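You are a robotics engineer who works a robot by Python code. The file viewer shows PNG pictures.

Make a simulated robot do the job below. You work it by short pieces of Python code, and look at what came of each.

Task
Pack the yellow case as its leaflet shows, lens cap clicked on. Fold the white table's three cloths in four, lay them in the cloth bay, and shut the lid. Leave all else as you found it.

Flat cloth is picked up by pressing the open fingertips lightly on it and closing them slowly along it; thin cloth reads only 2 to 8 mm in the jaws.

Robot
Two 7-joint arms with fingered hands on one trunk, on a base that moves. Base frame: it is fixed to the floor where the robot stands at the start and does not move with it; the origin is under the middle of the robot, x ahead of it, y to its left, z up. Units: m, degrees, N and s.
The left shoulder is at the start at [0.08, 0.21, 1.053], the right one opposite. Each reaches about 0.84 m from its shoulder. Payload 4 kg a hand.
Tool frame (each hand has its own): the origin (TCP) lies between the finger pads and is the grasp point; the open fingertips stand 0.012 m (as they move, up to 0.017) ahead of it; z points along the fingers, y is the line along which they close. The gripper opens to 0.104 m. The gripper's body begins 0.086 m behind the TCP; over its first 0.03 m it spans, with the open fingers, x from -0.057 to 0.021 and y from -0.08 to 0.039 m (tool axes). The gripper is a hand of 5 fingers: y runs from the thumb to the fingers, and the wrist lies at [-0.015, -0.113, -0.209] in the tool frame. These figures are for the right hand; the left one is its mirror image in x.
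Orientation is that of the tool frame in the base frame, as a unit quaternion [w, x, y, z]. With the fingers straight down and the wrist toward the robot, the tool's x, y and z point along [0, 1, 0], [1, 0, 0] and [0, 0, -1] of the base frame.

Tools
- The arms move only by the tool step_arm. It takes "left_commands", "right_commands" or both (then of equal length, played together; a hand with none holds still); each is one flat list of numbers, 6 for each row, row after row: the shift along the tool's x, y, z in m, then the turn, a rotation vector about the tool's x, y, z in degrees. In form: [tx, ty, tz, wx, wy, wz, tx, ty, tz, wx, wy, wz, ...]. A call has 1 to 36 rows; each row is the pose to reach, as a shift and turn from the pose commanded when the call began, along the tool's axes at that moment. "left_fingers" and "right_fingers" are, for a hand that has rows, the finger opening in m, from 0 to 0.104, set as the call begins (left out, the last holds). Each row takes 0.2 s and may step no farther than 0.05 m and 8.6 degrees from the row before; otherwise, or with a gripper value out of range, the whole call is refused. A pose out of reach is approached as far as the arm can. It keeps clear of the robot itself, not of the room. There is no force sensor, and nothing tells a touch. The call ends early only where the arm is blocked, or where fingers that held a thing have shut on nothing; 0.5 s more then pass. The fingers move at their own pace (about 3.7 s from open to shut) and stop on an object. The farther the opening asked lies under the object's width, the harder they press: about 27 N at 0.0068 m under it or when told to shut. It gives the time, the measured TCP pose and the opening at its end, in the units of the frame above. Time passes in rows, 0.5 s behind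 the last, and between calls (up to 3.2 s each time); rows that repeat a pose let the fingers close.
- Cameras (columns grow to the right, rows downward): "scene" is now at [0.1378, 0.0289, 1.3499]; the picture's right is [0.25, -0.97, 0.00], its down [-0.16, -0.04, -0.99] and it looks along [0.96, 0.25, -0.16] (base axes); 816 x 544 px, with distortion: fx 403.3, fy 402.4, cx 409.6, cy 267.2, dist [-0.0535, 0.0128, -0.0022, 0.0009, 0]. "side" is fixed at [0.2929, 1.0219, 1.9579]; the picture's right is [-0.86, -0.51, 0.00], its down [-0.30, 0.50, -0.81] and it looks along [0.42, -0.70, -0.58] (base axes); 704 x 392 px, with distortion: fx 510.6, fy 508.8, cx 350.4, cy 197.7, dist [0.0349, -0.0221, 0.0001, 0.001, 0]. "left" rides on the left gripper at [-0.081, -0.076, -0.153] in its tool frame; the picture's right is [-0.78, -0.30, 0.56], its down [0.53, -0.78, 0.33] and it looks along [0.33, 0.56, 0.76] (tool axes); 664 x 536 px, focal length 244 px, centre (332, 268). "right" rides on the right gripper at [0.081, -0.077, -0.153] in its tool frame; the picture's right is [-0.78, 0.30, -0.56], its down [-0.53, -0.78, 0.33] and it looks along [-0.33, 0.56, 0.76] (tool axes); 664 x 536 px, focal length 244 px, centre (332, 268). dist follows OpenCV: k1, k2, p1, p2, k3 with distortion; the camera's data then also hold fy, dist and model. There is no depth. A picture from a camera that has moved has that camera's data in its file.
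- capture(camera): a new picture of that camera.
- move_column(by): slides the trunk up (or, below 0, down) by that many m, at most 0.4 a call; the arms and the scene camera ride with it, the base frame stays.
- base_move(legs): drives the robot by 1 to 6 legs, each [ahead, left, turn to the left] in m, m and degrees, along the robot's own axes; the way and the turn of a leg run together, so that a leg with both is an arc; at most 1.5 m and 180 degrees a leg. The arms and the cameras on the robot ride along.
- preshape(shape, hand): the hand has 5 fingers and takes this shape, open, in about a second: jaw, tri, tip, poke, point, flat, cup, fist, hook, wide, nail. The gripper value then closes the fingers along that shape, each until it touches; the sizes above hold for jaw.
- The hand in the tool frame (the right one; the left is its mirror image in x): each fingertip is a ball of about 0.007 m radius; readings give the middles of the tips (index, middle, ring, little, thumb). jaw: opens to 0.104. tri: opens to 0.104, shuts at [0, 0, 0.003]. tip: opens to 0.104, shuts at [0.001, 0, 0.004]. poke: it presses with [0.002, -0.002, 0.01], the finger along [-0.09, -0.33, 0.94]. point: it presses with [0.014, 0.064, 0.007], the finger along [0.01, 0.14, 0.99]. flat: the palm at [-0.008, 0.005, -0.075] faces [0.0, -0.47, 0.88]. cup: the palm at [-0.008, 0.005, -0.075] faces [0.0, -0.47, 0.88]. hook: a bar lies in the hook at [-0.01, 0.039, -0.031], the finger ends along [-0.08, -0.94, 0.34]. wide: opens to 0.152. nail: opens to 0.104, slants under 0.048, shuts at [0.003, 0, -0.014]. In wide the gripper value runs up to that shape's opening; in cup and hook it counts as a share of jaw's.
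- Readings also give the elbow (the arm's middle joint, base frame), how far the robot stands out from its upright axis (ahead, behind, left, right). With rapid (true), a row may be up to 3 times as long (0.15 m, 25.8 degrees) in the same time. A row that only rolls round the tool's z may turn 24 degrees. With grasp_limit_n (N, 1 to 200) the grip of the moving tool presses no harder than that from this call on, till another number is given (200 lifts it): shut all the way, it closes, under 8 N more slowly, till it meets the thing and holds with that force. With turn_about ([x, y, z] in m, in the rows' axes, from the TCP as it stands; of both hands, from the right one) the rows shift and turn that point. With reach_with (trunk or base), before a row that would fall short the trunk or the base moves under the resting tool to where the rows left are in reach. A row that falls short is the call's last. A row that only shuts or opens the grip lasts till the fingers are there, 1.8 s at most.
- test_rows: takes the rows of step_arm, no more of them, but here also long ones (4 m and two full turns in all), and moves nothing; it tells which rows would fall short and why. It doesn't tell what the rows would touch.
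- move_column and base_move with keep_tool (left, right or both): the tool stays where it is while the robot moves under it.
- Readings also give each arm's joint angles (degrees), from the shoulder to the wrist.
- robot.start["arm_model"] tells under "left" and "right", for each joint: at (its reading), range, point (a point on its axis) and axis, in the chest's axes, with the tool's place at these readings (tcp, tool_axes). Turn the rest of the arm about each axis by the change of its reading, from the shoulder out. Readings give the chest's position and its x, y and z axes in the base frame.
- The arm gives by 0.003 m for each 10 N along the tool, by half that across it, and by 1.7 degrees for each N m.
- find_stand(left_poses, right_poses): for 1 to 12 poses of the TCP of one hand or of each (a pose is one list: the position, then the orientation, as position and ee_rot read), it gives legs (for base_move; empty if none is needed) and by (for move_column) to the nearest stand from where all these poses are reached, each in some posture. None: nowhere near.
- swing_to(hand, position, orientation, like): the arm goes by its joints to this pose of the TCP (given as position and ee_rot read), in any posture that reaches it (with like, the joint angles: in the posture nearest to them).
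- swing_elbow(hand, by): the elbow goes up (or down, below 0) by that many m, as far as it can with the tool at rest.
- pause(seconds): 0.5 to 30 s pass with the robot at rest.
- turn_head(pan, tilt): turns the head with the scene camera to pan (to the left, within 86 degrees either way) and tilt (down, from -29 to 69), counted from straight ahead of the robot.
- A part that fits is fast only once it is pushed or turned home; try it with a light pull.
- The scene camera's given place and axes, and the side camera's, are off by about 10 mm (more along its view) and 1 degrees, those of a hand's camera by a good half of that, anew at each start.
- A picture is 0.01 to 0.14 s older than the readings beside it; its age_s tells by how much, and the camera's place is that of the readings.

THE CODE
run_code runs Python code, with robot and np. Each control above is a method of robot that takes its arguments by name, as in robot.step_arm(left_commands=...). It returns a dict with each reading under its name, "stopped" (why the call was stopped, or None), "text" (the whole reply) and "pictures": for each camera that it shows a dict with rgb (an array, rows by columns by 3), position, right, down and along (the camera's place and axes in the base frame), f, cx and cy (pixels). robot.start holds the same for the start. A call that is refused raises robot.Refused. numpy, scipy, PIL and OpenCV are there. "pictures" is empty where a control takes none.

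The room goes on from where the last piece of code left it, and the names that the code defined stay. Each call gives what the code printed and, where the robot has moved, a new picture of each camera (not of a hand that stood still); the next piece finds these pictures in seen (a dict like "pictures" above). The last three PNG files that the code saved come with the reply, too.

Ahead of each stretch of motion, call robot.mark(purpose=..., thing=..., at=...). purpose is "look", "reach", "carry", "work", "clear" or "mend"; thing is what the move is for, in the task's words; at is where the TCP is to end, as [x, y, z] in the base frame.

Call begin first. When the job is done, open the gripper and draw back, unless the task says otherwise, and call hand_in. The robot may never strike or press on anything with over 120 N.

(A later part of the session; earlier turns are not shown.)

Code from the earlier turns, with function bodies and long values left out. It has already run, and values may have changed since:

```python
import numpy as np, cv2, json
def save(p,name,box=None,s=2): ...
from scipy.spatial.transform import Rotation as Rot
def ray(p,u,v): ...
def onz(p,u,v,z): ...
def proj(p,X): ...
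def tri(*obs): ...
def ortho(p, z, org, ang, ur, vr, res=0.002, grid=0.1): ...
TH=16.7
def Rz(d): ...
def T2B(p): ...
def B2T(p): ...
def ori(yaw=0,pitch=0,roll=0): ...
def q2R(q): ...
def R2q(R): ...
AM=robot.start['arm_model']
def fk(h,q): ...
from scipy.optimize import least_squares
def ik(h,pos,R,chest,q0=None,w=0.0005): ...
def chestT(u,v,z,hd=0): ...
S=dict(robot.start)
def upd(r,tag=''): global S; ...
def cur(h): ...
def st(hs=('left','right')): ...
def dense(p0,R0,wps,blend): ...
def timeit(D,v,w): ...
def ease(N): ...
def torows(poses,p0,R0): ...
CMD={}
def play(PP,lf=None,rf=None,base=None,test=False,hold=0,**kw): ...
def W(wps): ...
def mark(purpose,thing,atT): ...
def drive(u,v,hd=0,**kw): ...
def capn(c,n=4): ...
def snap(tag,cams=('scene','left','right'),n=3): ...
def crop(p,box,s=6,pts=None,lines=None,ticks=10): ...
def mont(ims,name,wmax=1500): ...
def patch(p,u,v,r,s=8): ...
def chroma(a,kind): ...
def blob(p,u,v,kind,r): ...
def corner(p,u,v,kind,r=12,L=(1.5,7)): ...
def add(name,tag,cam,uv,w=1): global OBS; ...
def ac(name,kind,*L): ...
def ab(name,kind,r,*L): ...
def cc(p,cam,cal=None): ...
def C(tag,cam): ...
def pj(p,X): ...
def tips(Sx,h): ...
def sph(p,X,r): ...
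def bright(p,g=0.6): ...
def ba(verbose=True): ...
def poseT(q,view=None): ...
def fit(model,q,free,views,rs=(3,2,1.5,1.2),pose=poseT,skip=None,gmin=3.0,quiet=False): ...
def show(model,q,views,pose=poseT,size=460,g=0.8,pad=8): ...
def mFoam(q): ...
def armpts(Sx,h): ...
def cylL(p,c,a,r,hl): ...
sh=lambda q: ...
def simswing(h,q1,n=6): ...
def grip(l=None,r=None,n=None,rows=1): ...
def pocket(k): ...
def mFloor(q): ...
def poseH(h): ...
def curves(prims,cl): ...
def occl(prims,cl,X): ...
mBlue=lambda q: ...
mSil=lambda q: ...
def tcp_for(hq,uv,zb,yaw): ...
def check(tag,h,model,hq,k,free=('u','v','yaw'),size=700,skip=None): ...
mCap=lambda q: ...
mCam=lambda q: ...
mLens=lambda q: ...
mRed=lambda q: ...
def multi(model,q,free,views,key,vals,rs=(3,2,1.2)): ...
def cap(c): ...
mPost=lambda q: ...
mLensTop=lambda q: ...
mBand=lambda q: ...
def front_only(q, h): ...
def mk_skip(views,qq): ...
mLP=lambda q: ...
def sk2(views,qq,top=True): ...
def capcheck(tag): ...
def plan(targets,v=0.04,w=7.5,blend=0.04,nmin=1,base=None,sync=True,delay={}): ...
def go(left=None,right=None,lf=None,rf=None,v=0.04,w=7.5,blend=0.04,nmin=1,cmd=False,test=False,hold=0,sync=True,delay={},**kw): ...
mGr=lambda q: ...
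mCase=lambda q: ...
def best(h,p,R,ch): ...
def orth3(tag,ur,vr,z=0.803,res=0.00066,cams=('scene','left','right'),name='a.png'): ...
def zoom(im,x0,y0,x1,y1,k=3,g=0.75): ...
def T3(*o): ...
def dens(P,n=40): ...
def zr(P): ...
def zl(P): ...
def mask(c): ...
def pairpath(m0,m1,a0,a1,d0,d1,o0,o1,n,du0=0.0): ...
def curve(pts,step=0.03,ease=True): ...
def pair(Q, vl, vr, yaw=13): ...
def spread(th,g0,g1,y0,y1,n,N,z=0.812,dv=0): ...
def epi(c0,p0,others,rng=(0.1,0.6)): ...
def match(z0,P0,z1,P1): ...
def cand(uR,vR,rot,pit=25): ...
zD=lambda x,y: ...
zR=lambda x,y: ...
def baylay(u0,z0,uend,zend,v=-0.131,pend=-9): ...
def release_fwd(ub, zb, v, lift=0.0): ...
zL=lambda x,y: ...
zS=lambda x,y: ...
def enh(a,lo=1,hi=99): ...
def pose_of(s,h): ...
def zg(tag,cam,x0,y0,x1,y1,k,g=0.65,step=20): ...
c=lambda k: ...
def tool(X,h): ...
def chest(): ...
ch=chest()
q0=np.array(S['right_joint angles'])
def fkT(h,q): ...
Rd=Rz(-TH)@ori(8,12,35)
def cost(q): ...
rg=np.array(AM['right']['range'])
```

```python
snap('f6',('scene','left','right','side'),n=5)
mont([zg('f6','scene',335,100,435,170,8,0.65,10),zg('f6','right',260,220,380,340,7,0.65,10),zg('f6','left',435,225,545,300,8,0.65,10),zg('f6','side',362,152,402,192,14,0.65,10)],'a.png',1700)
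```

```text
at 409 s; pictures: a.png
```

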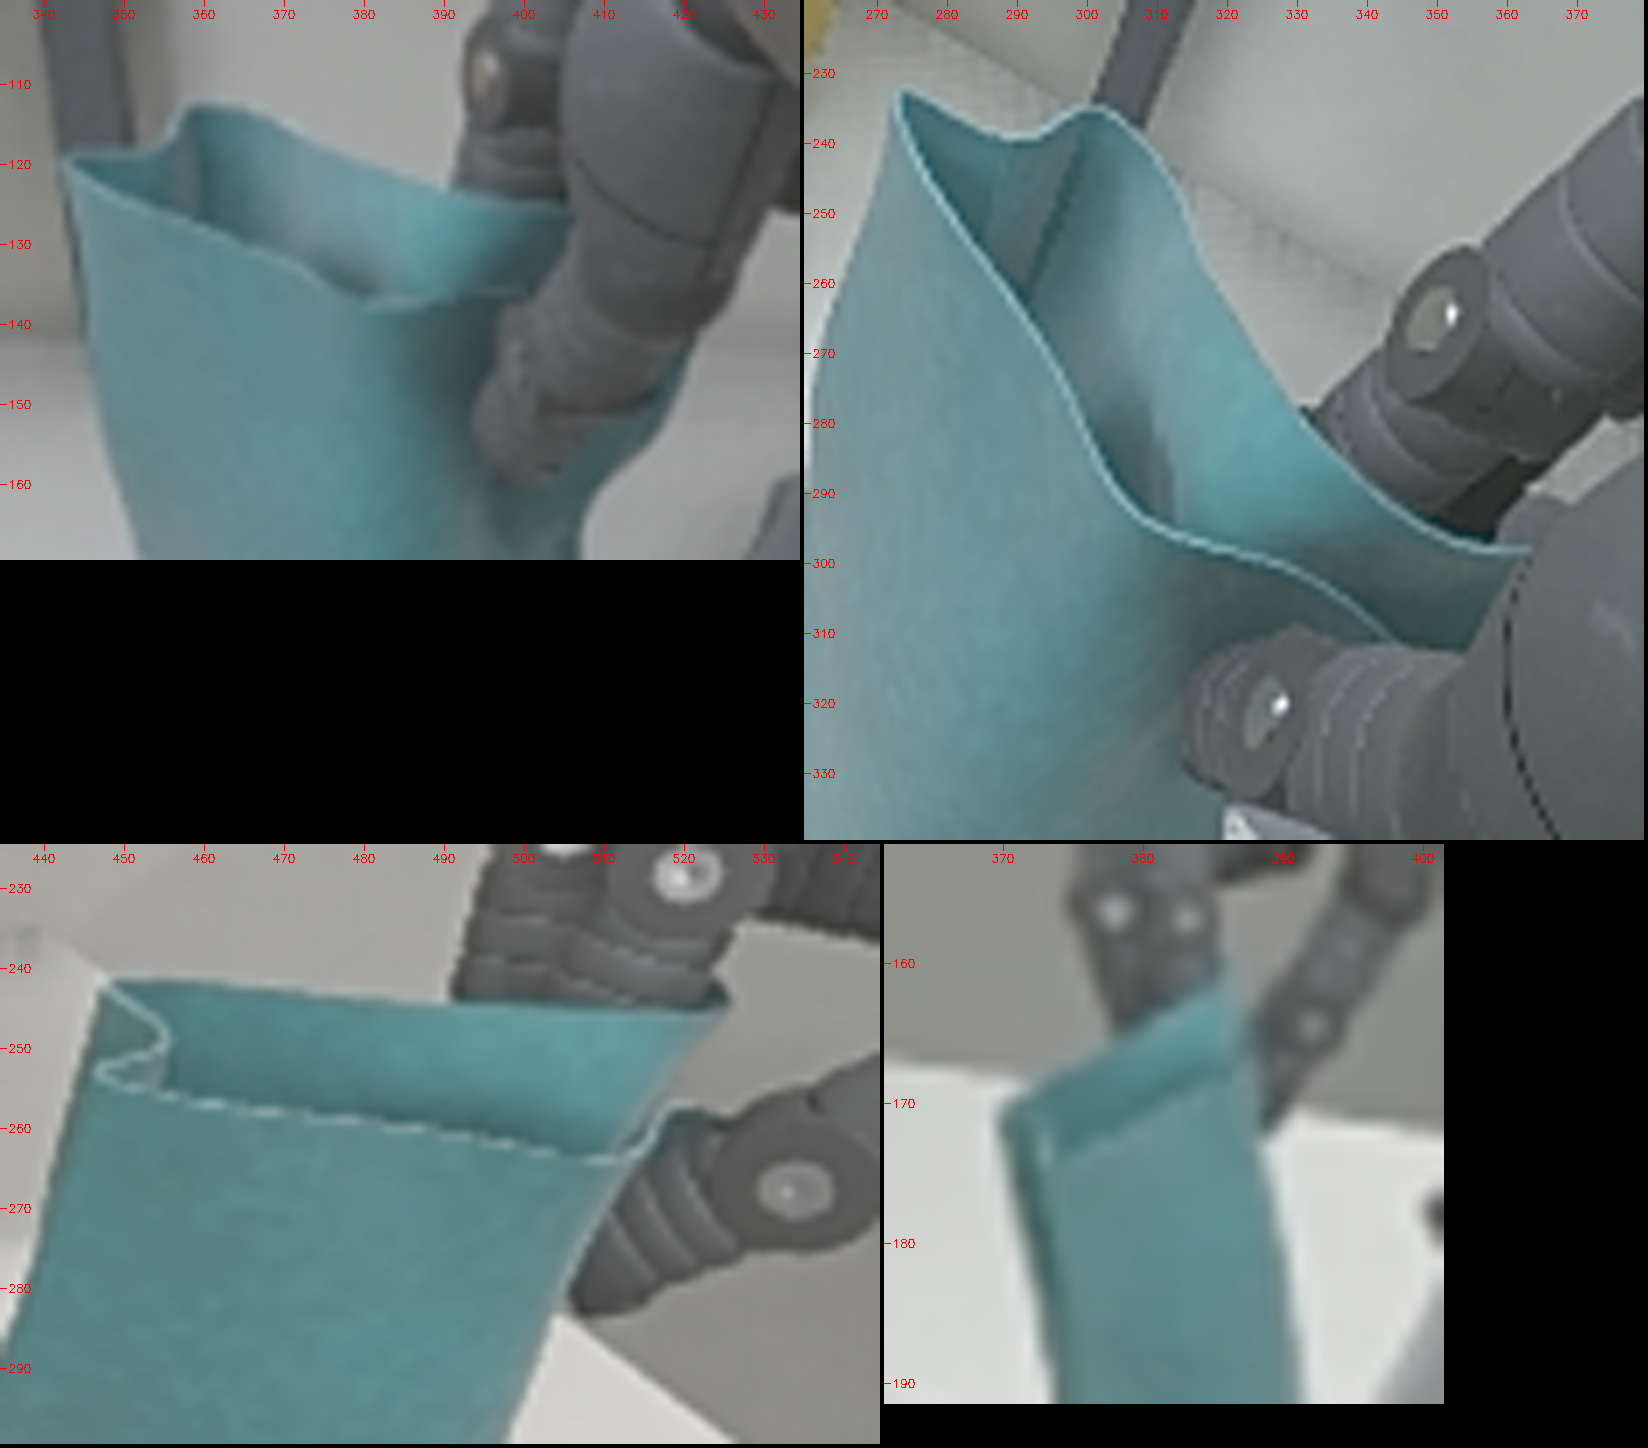

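```python
c=lambda k:C('f6',k)
pts={'Bshoulder':((c('right'),308,293.5),(c('scene'),381,138),(c('left'),513,263.5)),
'P1':((c('right'),273.5,233),(c('scene'),343,119.5),(c('left'),446.5,253.3)),
'valley':((c('right'),292,239),(c('scene'),355,118),(c('left'),455.5,248.5)),
'P2':((c('right'),301,235),(c('scene'),359.5,112.5),(c('left'),448,242)),
'Amid':((c('right'),322,268),(c('scene'),384,121.5)),
}
XP={}
for k,o in pts.items():
    X,e=tri(*o); XP[k]=B2T(X); print(k,B2T(X).round(4),e)
g=B2T(cur('right')[0]); print(g)
print('B side',np.linalg.norm(XP['Bshoulder']-XP['P1']),'P1-val',np.linalg.norm(XP['valley']-XP['P1']),'val-P2',np.linalg.norm(XP['valley']-XP['P2']),'P2-Amid',np.linalg.norm(XP['Amid']-XP['P2']))
print(T3((c('right'),270,421),(c('scene'),399,278)),T3((c('right'),247,400),(c('left'),425,393)))
```

```text
Bshoulder [ 0.7762 -0.4195  1.1266] [0.001, 0.0015, 0.0006]
P1 [ 0.8124 -0.3719  1.124 ] [0.0008, 0.0009, 0.0003]
valley [ 0.8149 -0.3864  1.1249] [0.0015, 0.0013, 0.0003]
P2 [ 0.827  -0.3899  1.1234] [0.0011, 0.0011, 0.0001]
Amid [ 0.8059 -0.4199  1.1251] [0.001, 0.001]
[ 0.7898 -0.4398  1.1105]
B side 0.059864513695510796 P1-val 0.01469625802713054 val-P2 0.012689365626381836 P2-Amid 0.03672179189527658
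(array([ 0.747 , -0.4462,  0.8814]), [0.0093, 0.0093]) (array([ 0.7584, -0.4149,  0.8758]), [0.0009, 0.0009])
at 409 s; pictures: none, as the robot has not moved
```

```python
Rg=ori(-27,10,-27); zt=(Rz(-TH)@Rg)[:,2]; G=np.array([0.811,-0.3945,1.109]); pre=G-0.036*zt
Lw=[((0.815,-0.33,1.15),ori(-20,10,-35)),(tuple(pre),Rg,0.02)]
r=go(left=Lw+[(tuple(G),Rg)],test=True)
if 'every row is in reach' in r['text']:
    mark('reach','teal cloth',tuple(G))
    go(left=Lw,lf=0.044,v=0.03)
    st(['left'])
    snap('f7',('scene','left','right'))
    mont([zg('f7','scene',315,70,455,190,6,0.65,10),zg('f7','right',220,170,380,340,5,0.65,10),zg('f7','left',290,240,450,400,5,0.65,10)],'a.png',1700)
```

```text
8 rows; every row is in reach
left fingertips at the last pose, as now bent (base frame): [[0.92, -0.16, 1.115], [0.924, -0.144, 1.107], [0.886, -0.096, 1.145], [0.886, -0.083, 1.145], [0.859, -0.14, 1.1]]
t 411.3 base T [ 0.2952 -0.4449] 0.3 chest z 1.2026 head [-0.1, 56.0]
left [ 0.8136 -0.3783  1.1404] y [ 0.88  -0.443  0.173] z [-0.067 -0.475 -0.878] gap 0.0438 tri q [44.4, 80.1, -59.3, 96.7, 88.0, -68.2, 27.8] elb [ 0.572 -0.018  1.141]
at 411 s; pictures: scene, left, side, a.png
```

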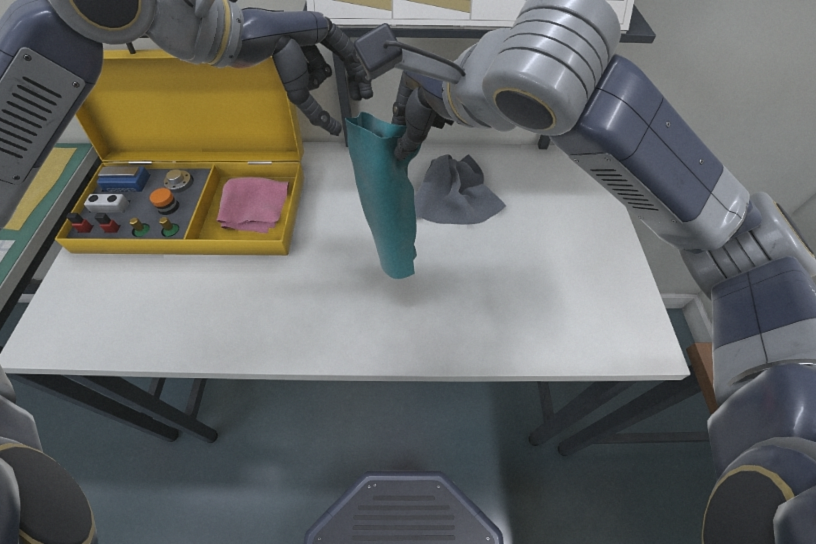

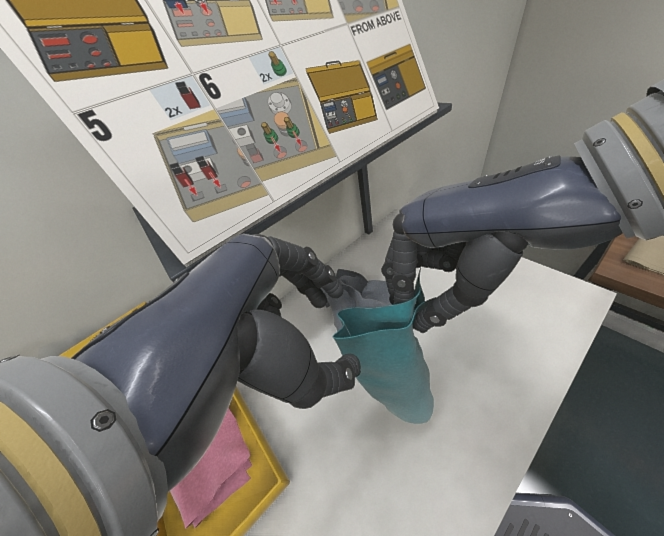

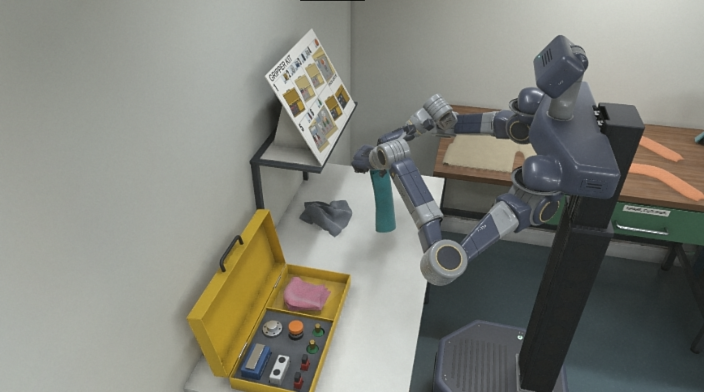

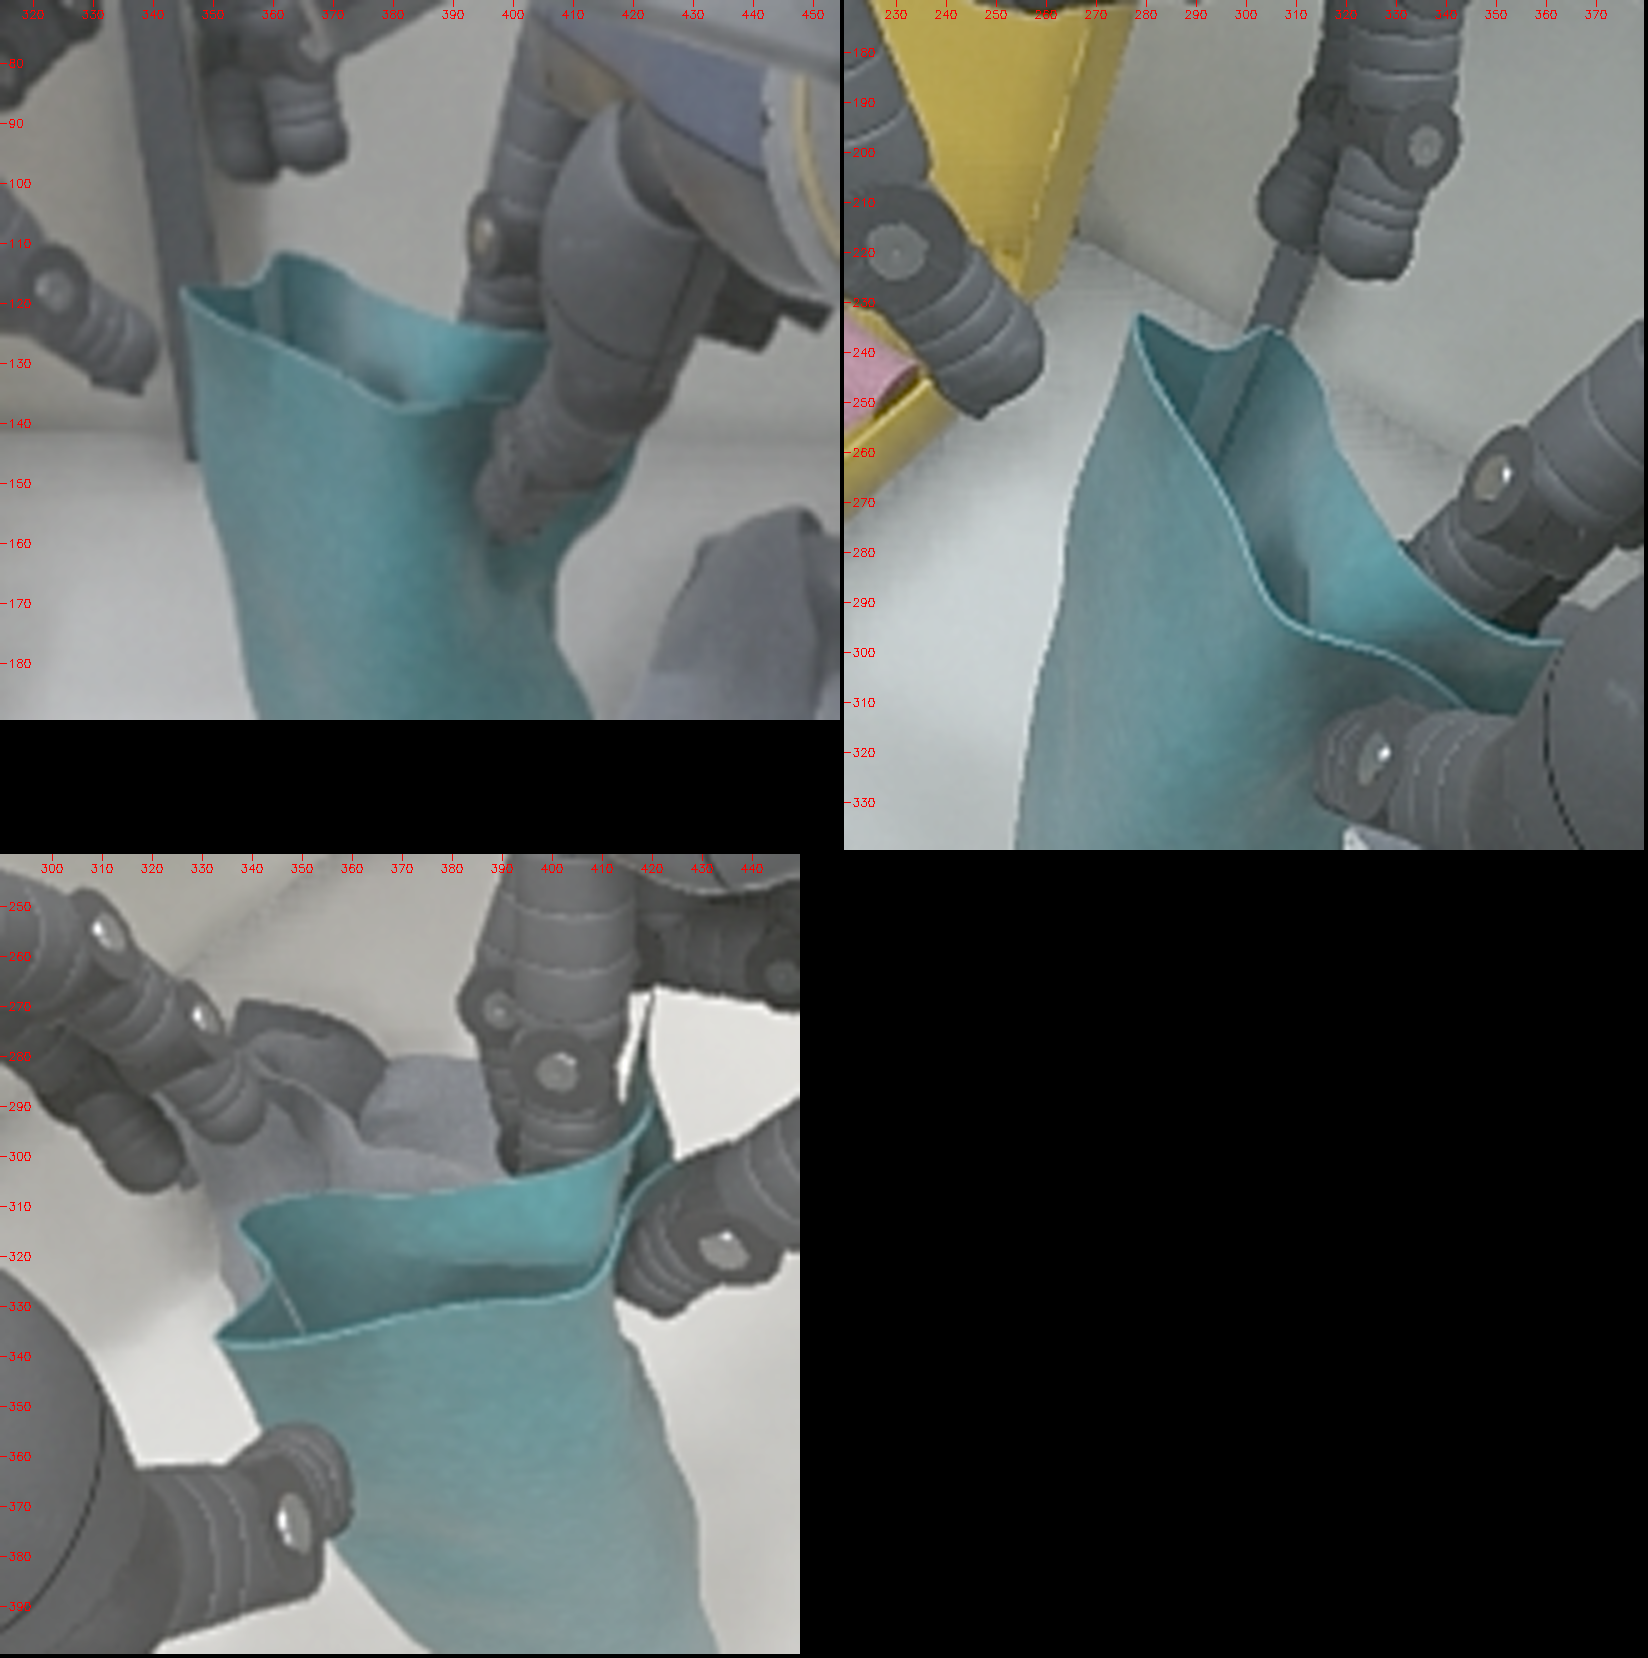

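```python
c=lambda k:C('f7',k)
X1,e1=tri((c('right'),278.5,233),(c('scene'),344.7,117.5),(c('left'),333,336)); X2,e2=tri((c('right'),305,235),(c('scene'),361.5,112),(c('left'),339,311))
print(B2T(X1),e1,tool(X1,'left'),B2T(X2),e2,tool(X2,'left'))
m=(B2T(X1)+B2T(X2))/2; ax=m-B2T(cur('right')[0])+np.array([0.008,0,0]); ax[2]=0; ax/=np.linalg.norm(ax)
G2=m-0.0165*ax; G2[2]=m[2]-0.0165; print(G2,ax)
assert np.linalg.norm(G2-G)<0.012
go(left=[(tuple(G2),Rg,0.014)],cmd=True)
play({'left':[(T2B(G2),Rg)]},base={'left':CMD['left']},lf=0.0,hold=7,grasp_limit_n=15)
st(['left']); print([S['left_fingertips'][i] for i in (0,1,4)])
snap('f8',('scene','left','right'))
mont([zg('f8','scene',315,70,455,190,6,0.65,10),zg('f8','right',220,170,380,340,5,0.65,10),zg('f8','left',290,240,450,400,5,0.65,10)],'a.png',1700)
```

```text
[ 0.8149 -0.3748  1.1244] [0.0006, 0.0006, 0.0002] [ 0.0104 -0.0032  0.0123] [ 0.8277 -0.3934  1.1246] [0.0014, 0.0018, 0.001] [0.0021 0.0163 0.0201]
[ 0.8118 -0.3976  1.108 ] [0.5736 0.8192 0.    ]
t 416.8 base T [ 0.2952 -0.4448] 0.3 chest z 1.2026 head [-0.1, 56.0]
left [ 0.8129 -0.398   1.1073] y [ 0.88  -0.442  0.174] z [-0.066 -0.476 -0.877] gap 0.0 tri q [43.0, 75.9, -63.1, 98.7, 82.5, -64.7, 29.6] elb [ 0.574 -0.026  1.121]
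[[-0.011, 0.0, 0.0045], [0.0079, 0.0005, 0.0059], [-0.0005, -0.0096, 0.004]]
at 417 s; pictures: scene, left, side, a.png
```

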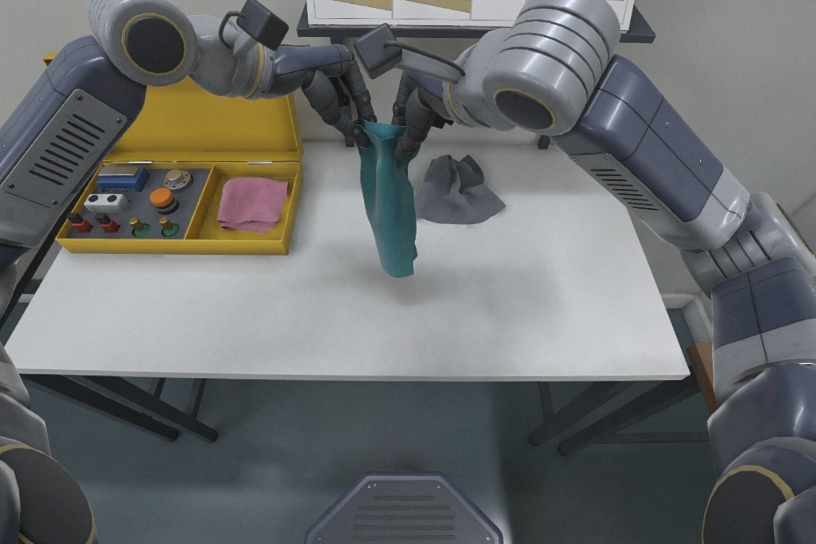

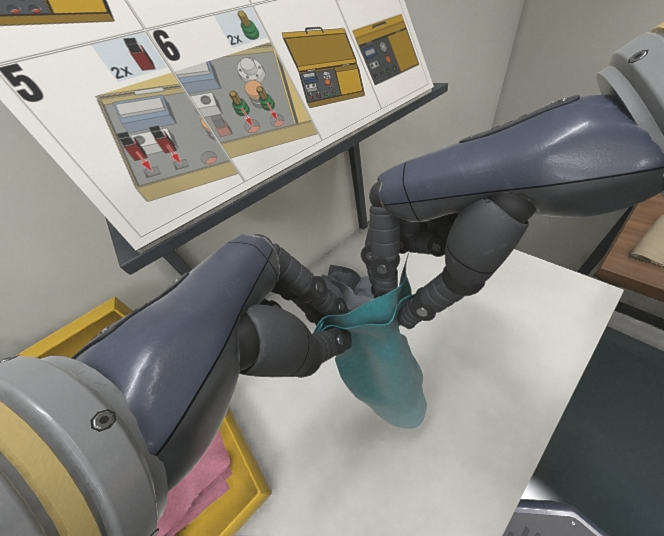

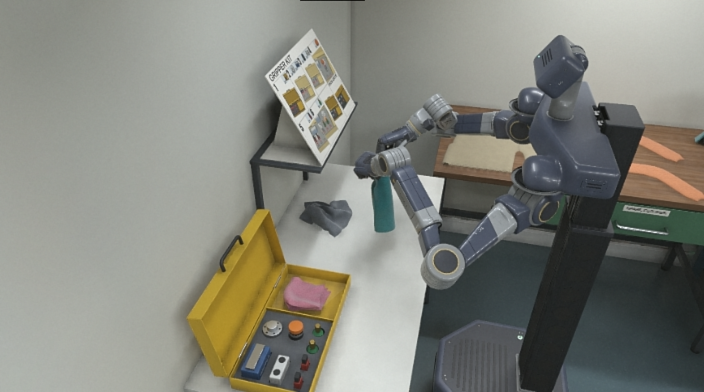

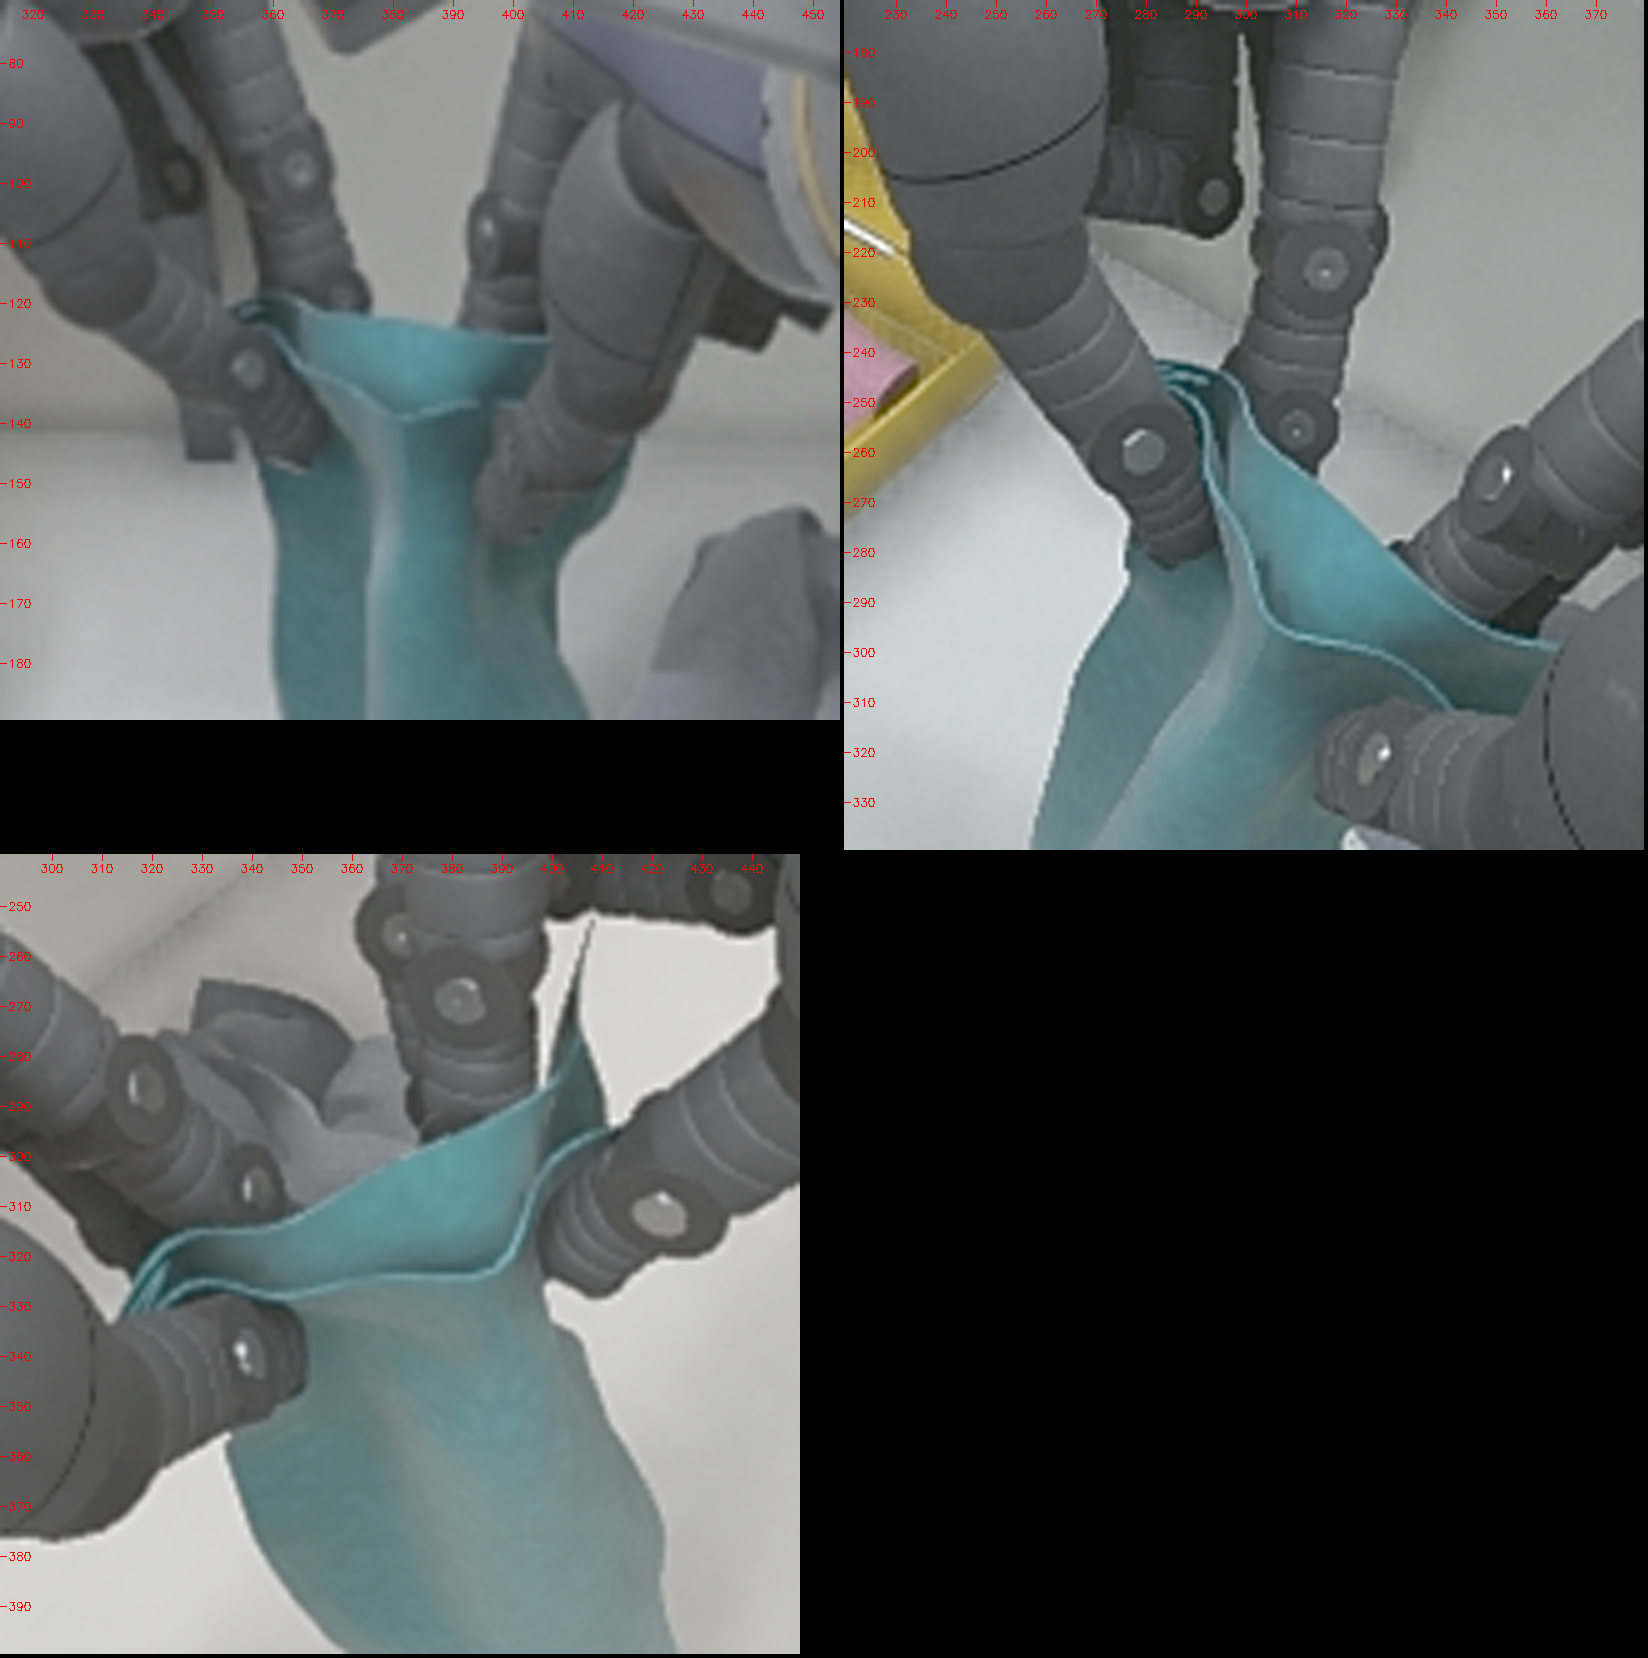

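```python
def narrow(Q,vc,sep,yaw=16,lean=(24,24)):
    # Q columns: u,z,pitch[,dv[,du(left-right)[,dz]]]
    L=[];R=[]
    for q in Q:
        q=list(q)+[0]*(6-len(q))
        L.append((T2B((q[0]+q[4]/2,vc+q[3]+sep/2,q[1]+q[5]/2)),ori(-yaw,q[2],-lean[0]))); R.append((T2B((q[0]-q[4]/2,vc+q[3]-sep/2,q[1]-q[5]/2)),ori(yaw,q[2],lean[1])))
    return {'left':L,'right':R}
l0,r0=B2T(cur('left')[0]),B2T(cur('right')[0])
PP=pairpath((l0+r0)/2,(0.765,-0.325,1.075),0,0,l0[1]-r0[1],0.056,[(-27,10,-27),(8,10,18)],[(-16,12,-24),(16,12,24)],8,du0=l0[0]-r0[0])
r=play(PP,test=True)
if 'every row is in reach' in r['text']:
    mark('carry','teal cloth',(0.78,-0.135,1.075))
    play(PP)
    drive(0.31,-0.255,0)
    st()
    snap('f9',('scene','left','right','side'))
```

```text
8 rows; every row is in reach
left fingertips at the last pose, as now bent (base frame): [[0.818, -0.075, 1.076], [0.82, -0.059, 1.068], [0.802, -0.015, 1.124], [0.802, -0.002, 1.123], [0.809, -0.066, 1.07]]
right fingertips at the last pose, as now bent (base frame): [[0.832, -0.111, 1.074], [0.84, -0.12, 1.068], [0.848, -0.168, 1.122], [0.855, -0.179, 1.122], [0.824, -0.123, 1.069]]
t 421.6 base T [ 0.3105 -0.2536] 0.1 chest z 1.2026 head [-0.1, 56.0]
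left [ 0.7782 -0.1023  1.0756] y [ 0.941 -0.27   0.206] z [ 0.069 -0.442 -0.894] gap 0.0 tri q [67.0, 67.8, -66.7, 116.4, 76.9, -65.9, 31.0] elb [0.478 0.218 1.082]
right [ 0.7787 -0.1588  1.0747] y [0.942 0.268 0.204] z [ 0.069  0.44  -0.895] gap 0.0 tri q [15.6, 66.8, -64.0, 108.7, 38.6, -78.5, 67.1] elb [ 0.65  -0.551  1.077]
at 424 s; pictures: scene, right, left, side
```

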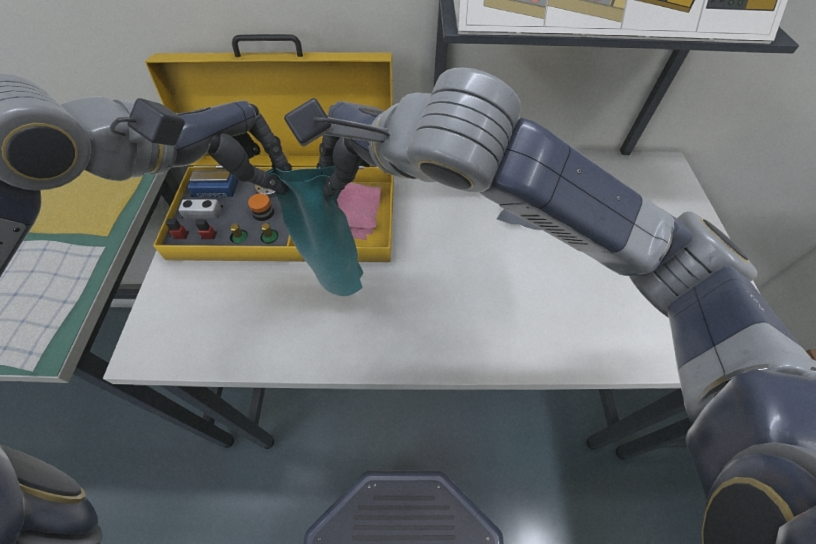

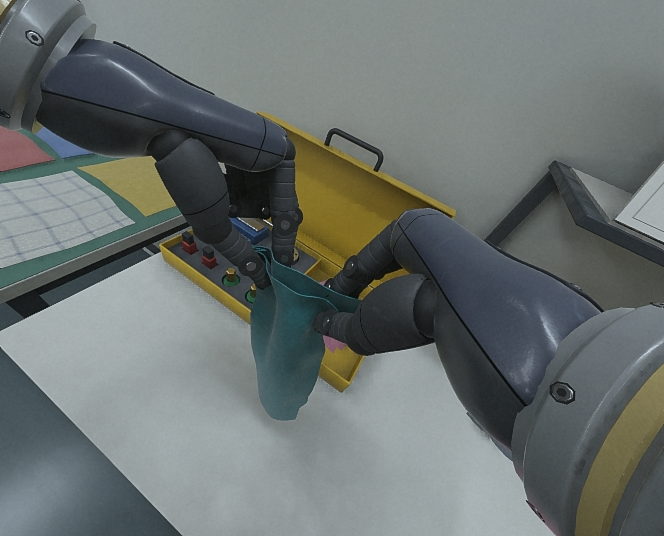

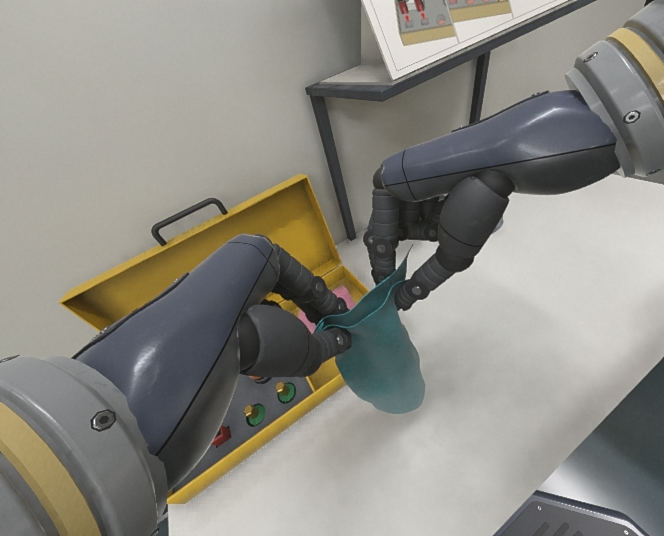

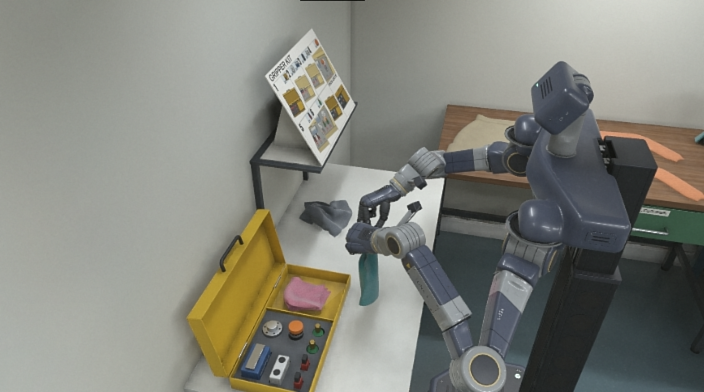

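```python
snap('f9',('scene','left','right','side'),n=5)
mont([zg('f9','scene',135,25,405,110,5,0.7,20),zg('f9','left',50,165,330,320,5,0.7,20),zg('f9','right',245,100,470,230,5,0.7,20),zg('f9','side',180,200,300,340,4,0.7,20)],'a.png',1650)
mont([zg('f9','scene',260,150,410,305,5,0.65,20),zg('f9','left',305,230,445,425,4,0.65,20),zg('f9','right',235,235,375,430,4,0.65,20)],'b.png',1900)
```

```text
at 424 s; pictures: a.png, b.png
```

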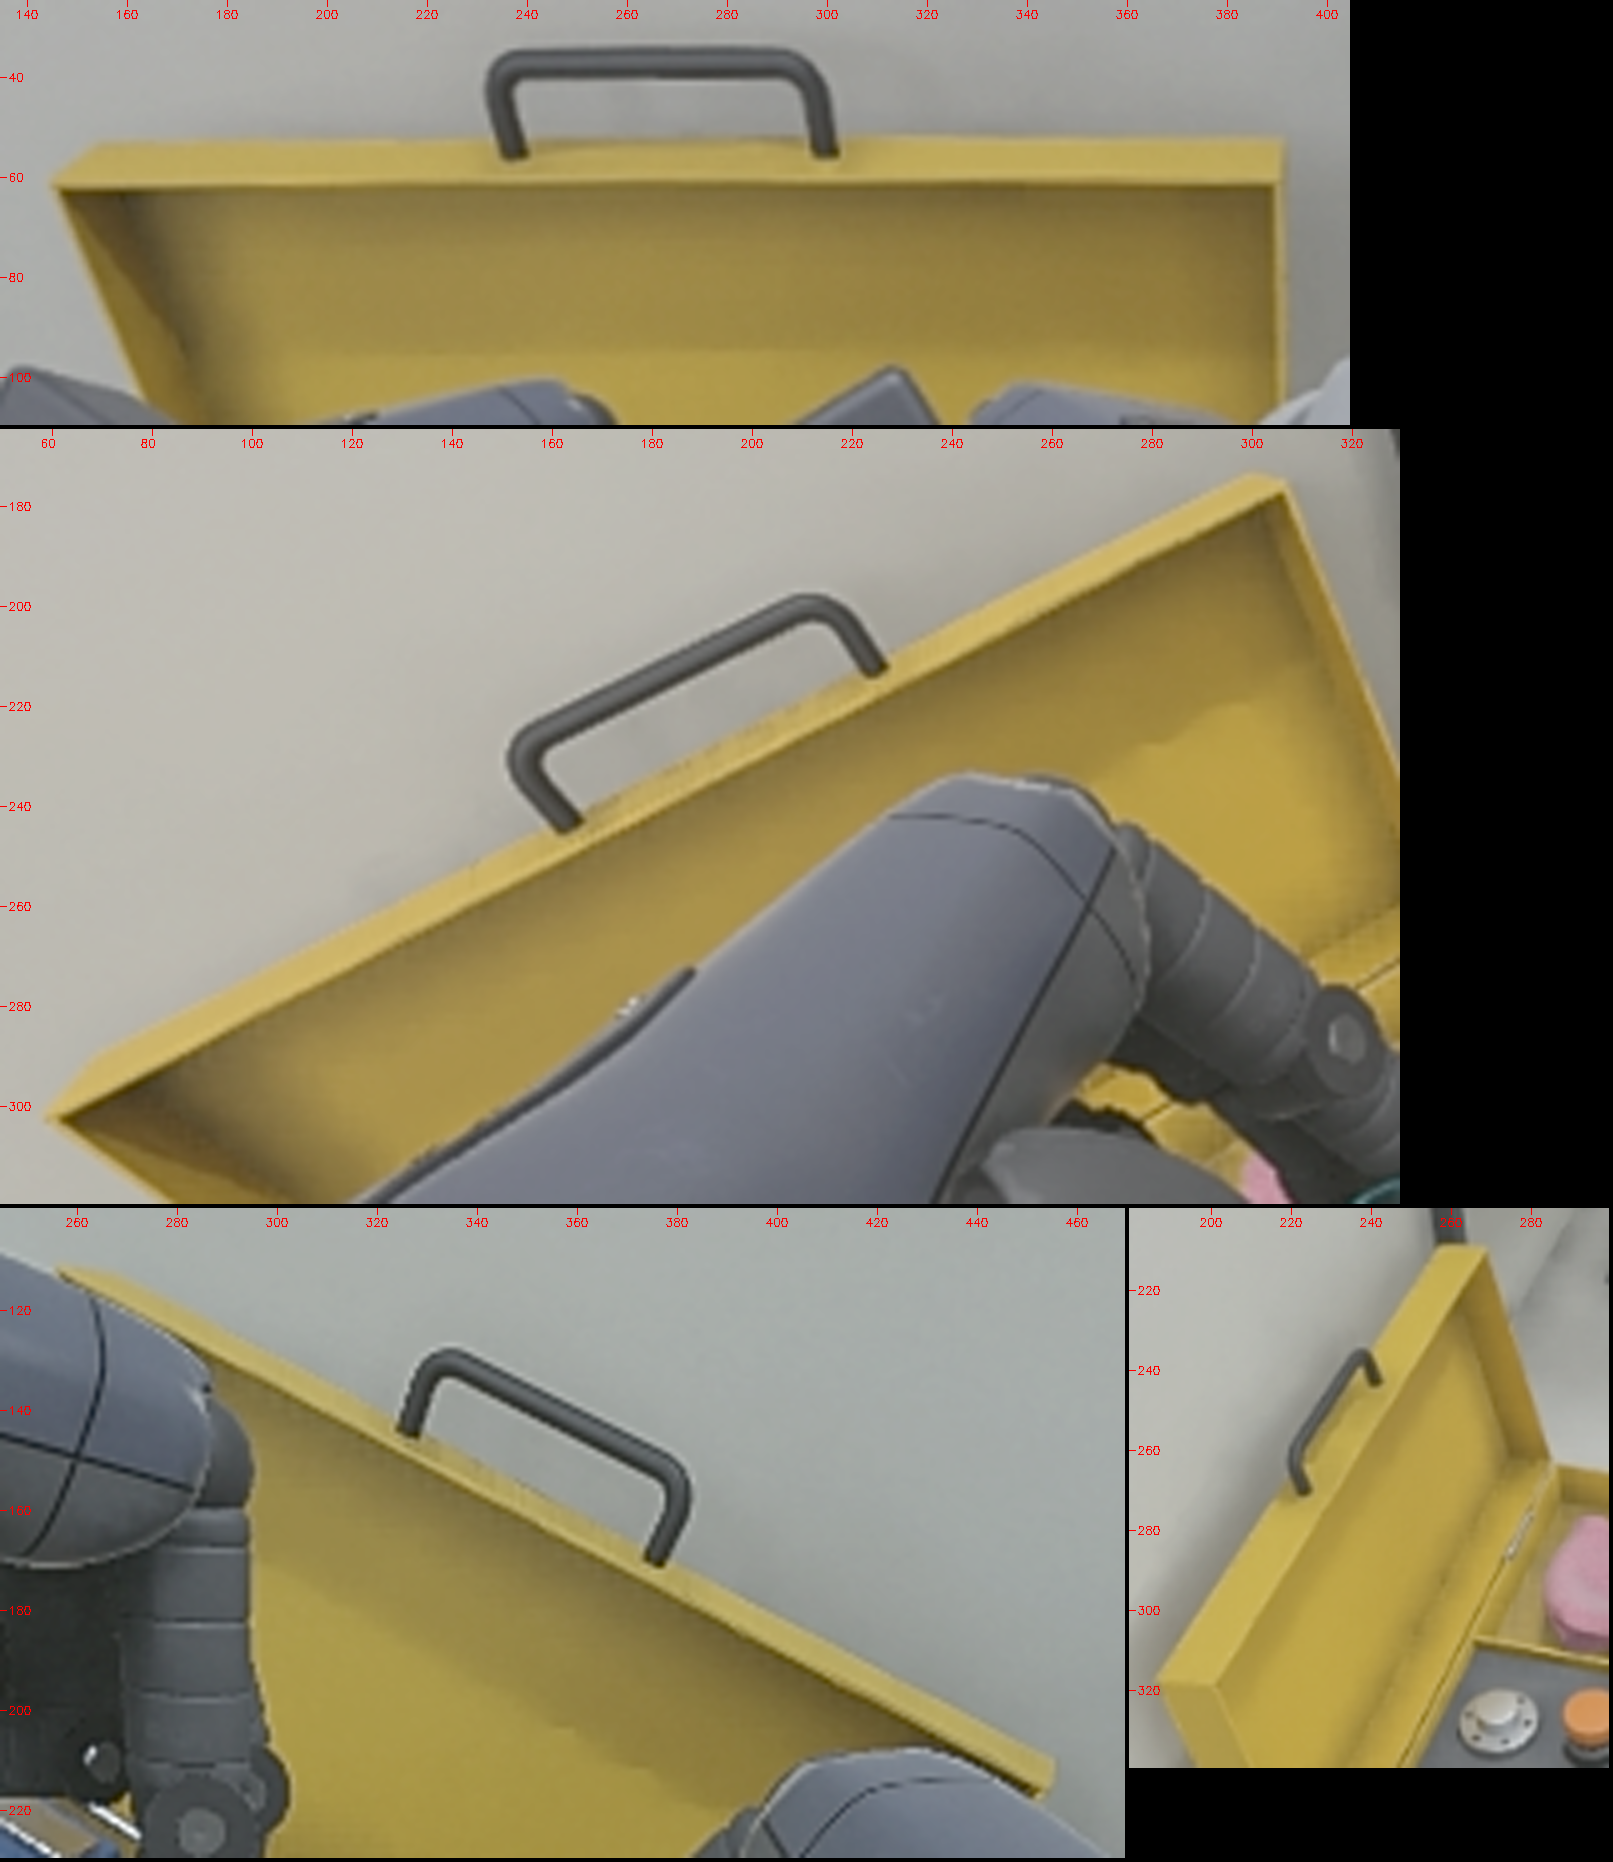

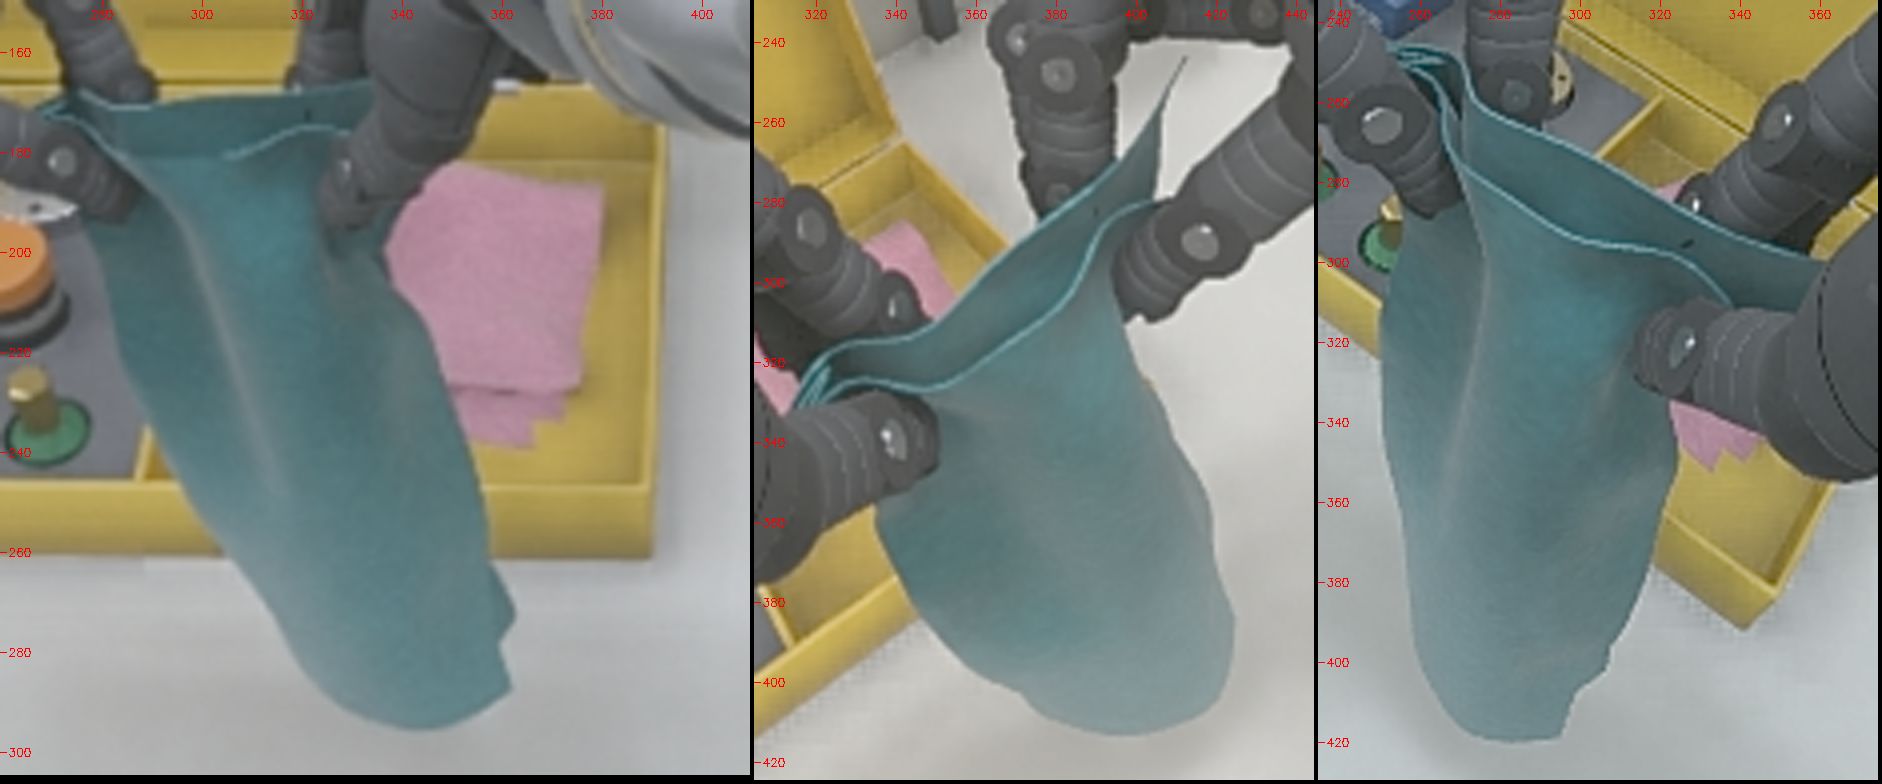

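```python
c=lambda k:C('f9',k)
LID={}
for k,o in {'rimR':((c('scene'),391,60.7),(c('left'),307,175.5),(c('right'),454,216.5)),
'backR':((c('scene'),391,52.3),(c('left'),300,173.3),(c('right'),455.5,210)),
'rimL':((c('scene'),145,61.5),(c('left'),59,302)),
'backL':((c('scene'),154,53.5),(c('left'),69.5,291)),
'footL':((c('scene'),237.5,56),(c('left'),164,244.3),(c('right'),326,145.2)),
'footR':((c('scene'),299.7,55.5),(c('left'),225.3,213),(c('right'),375.3,170.5)),
'barL':((c('scene'),235.5,38.5),(c('left'),154,229),(c('right'),333,130.5)),
'barR':((c('scene'),296.5,38.5),(c('left'),213,200.5),(c('right'),379.5,155))}.items():
    X,e=tri(*o); LID[k]=B2T(X); print(k,LID[k].round(4),e)
print('case corner top',B2T(onz(c('scene'),390.5,246.7,0.844)),B2T(onz(c('right'),349,382,0.844)))
print('tail corner',T3((c('scene'),362,287),(c('right'),296,418)))
print([B2T(onz(c('scene'),x,y,0.842)).round(3) for x,y in ((345,295),(323,287),(362,287),(362,272))])
print([B2T(onz(c('left'),x,y,0.842)).round(3) for x,y in ((397,413),(420,403),(425,388),(370,402))])
print([B2T(onz(c('right'),x,y,0.842)).round(3) for x,y in ((283,420),(268,416),(296,418),(307,402))])
```

```text
rimR [ 1.0933 -0.2254  1.0499] [0.0009, 0.0006, 0.0008]
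backR [ 1.1269 -0.2243  1.0466] [0.0007, 0.0011, 0.0017]
rimL [1.0825 0.1961 1.0545] [0.0003, 0.0003]
backL [1.1388 0.2101 1.0384] [0.0002, 0.0002]
footL [1.1044 0.0421 1.0517] [0.0008, 0.0007, 0.0012]
footR [ 1.1048 -0.0667  1.052 ] [0.0009, 0.0007, 0.0013]
barL [1.1112 0.0386 1.0783] [0.0007, 0.0011, 0.0015]
barR [ 1.1208 -0.0607  1.0736] [0.0027, 0.001, 0.002]
case corner top [ 0.8476 -0.2262  0.844 ] [ 0.8487 -0.2229  0.844 ]
tail corner (array([ 0.7611, -0.1823,  0.8483]), [0.0007, 0.0007])
[array([ 0.749, -0.154,  0.842]), array([ 0.764, -0.116,  0.842]), array([ 0.765, -0.181,  0.842]), array([ 0.795, -0.179,  0.842])]
[array([ 0.756, -0.127,  0.842]), array([ 0.748, -0.161,  0.842]), array([ 0.758, -0.18 ,  0.842]), array([ 0.788, -0.104,  0.842])]
[array([ 0.751, -0.17 ,  0.842]), array([ 0.744, -0.15 ,  0.842]), array([ 0.763, -0.183,  0.842]), array([ 0.788, -0.184,  0.842])]
at 424 s; pictures: none, as the robot has not moved
```

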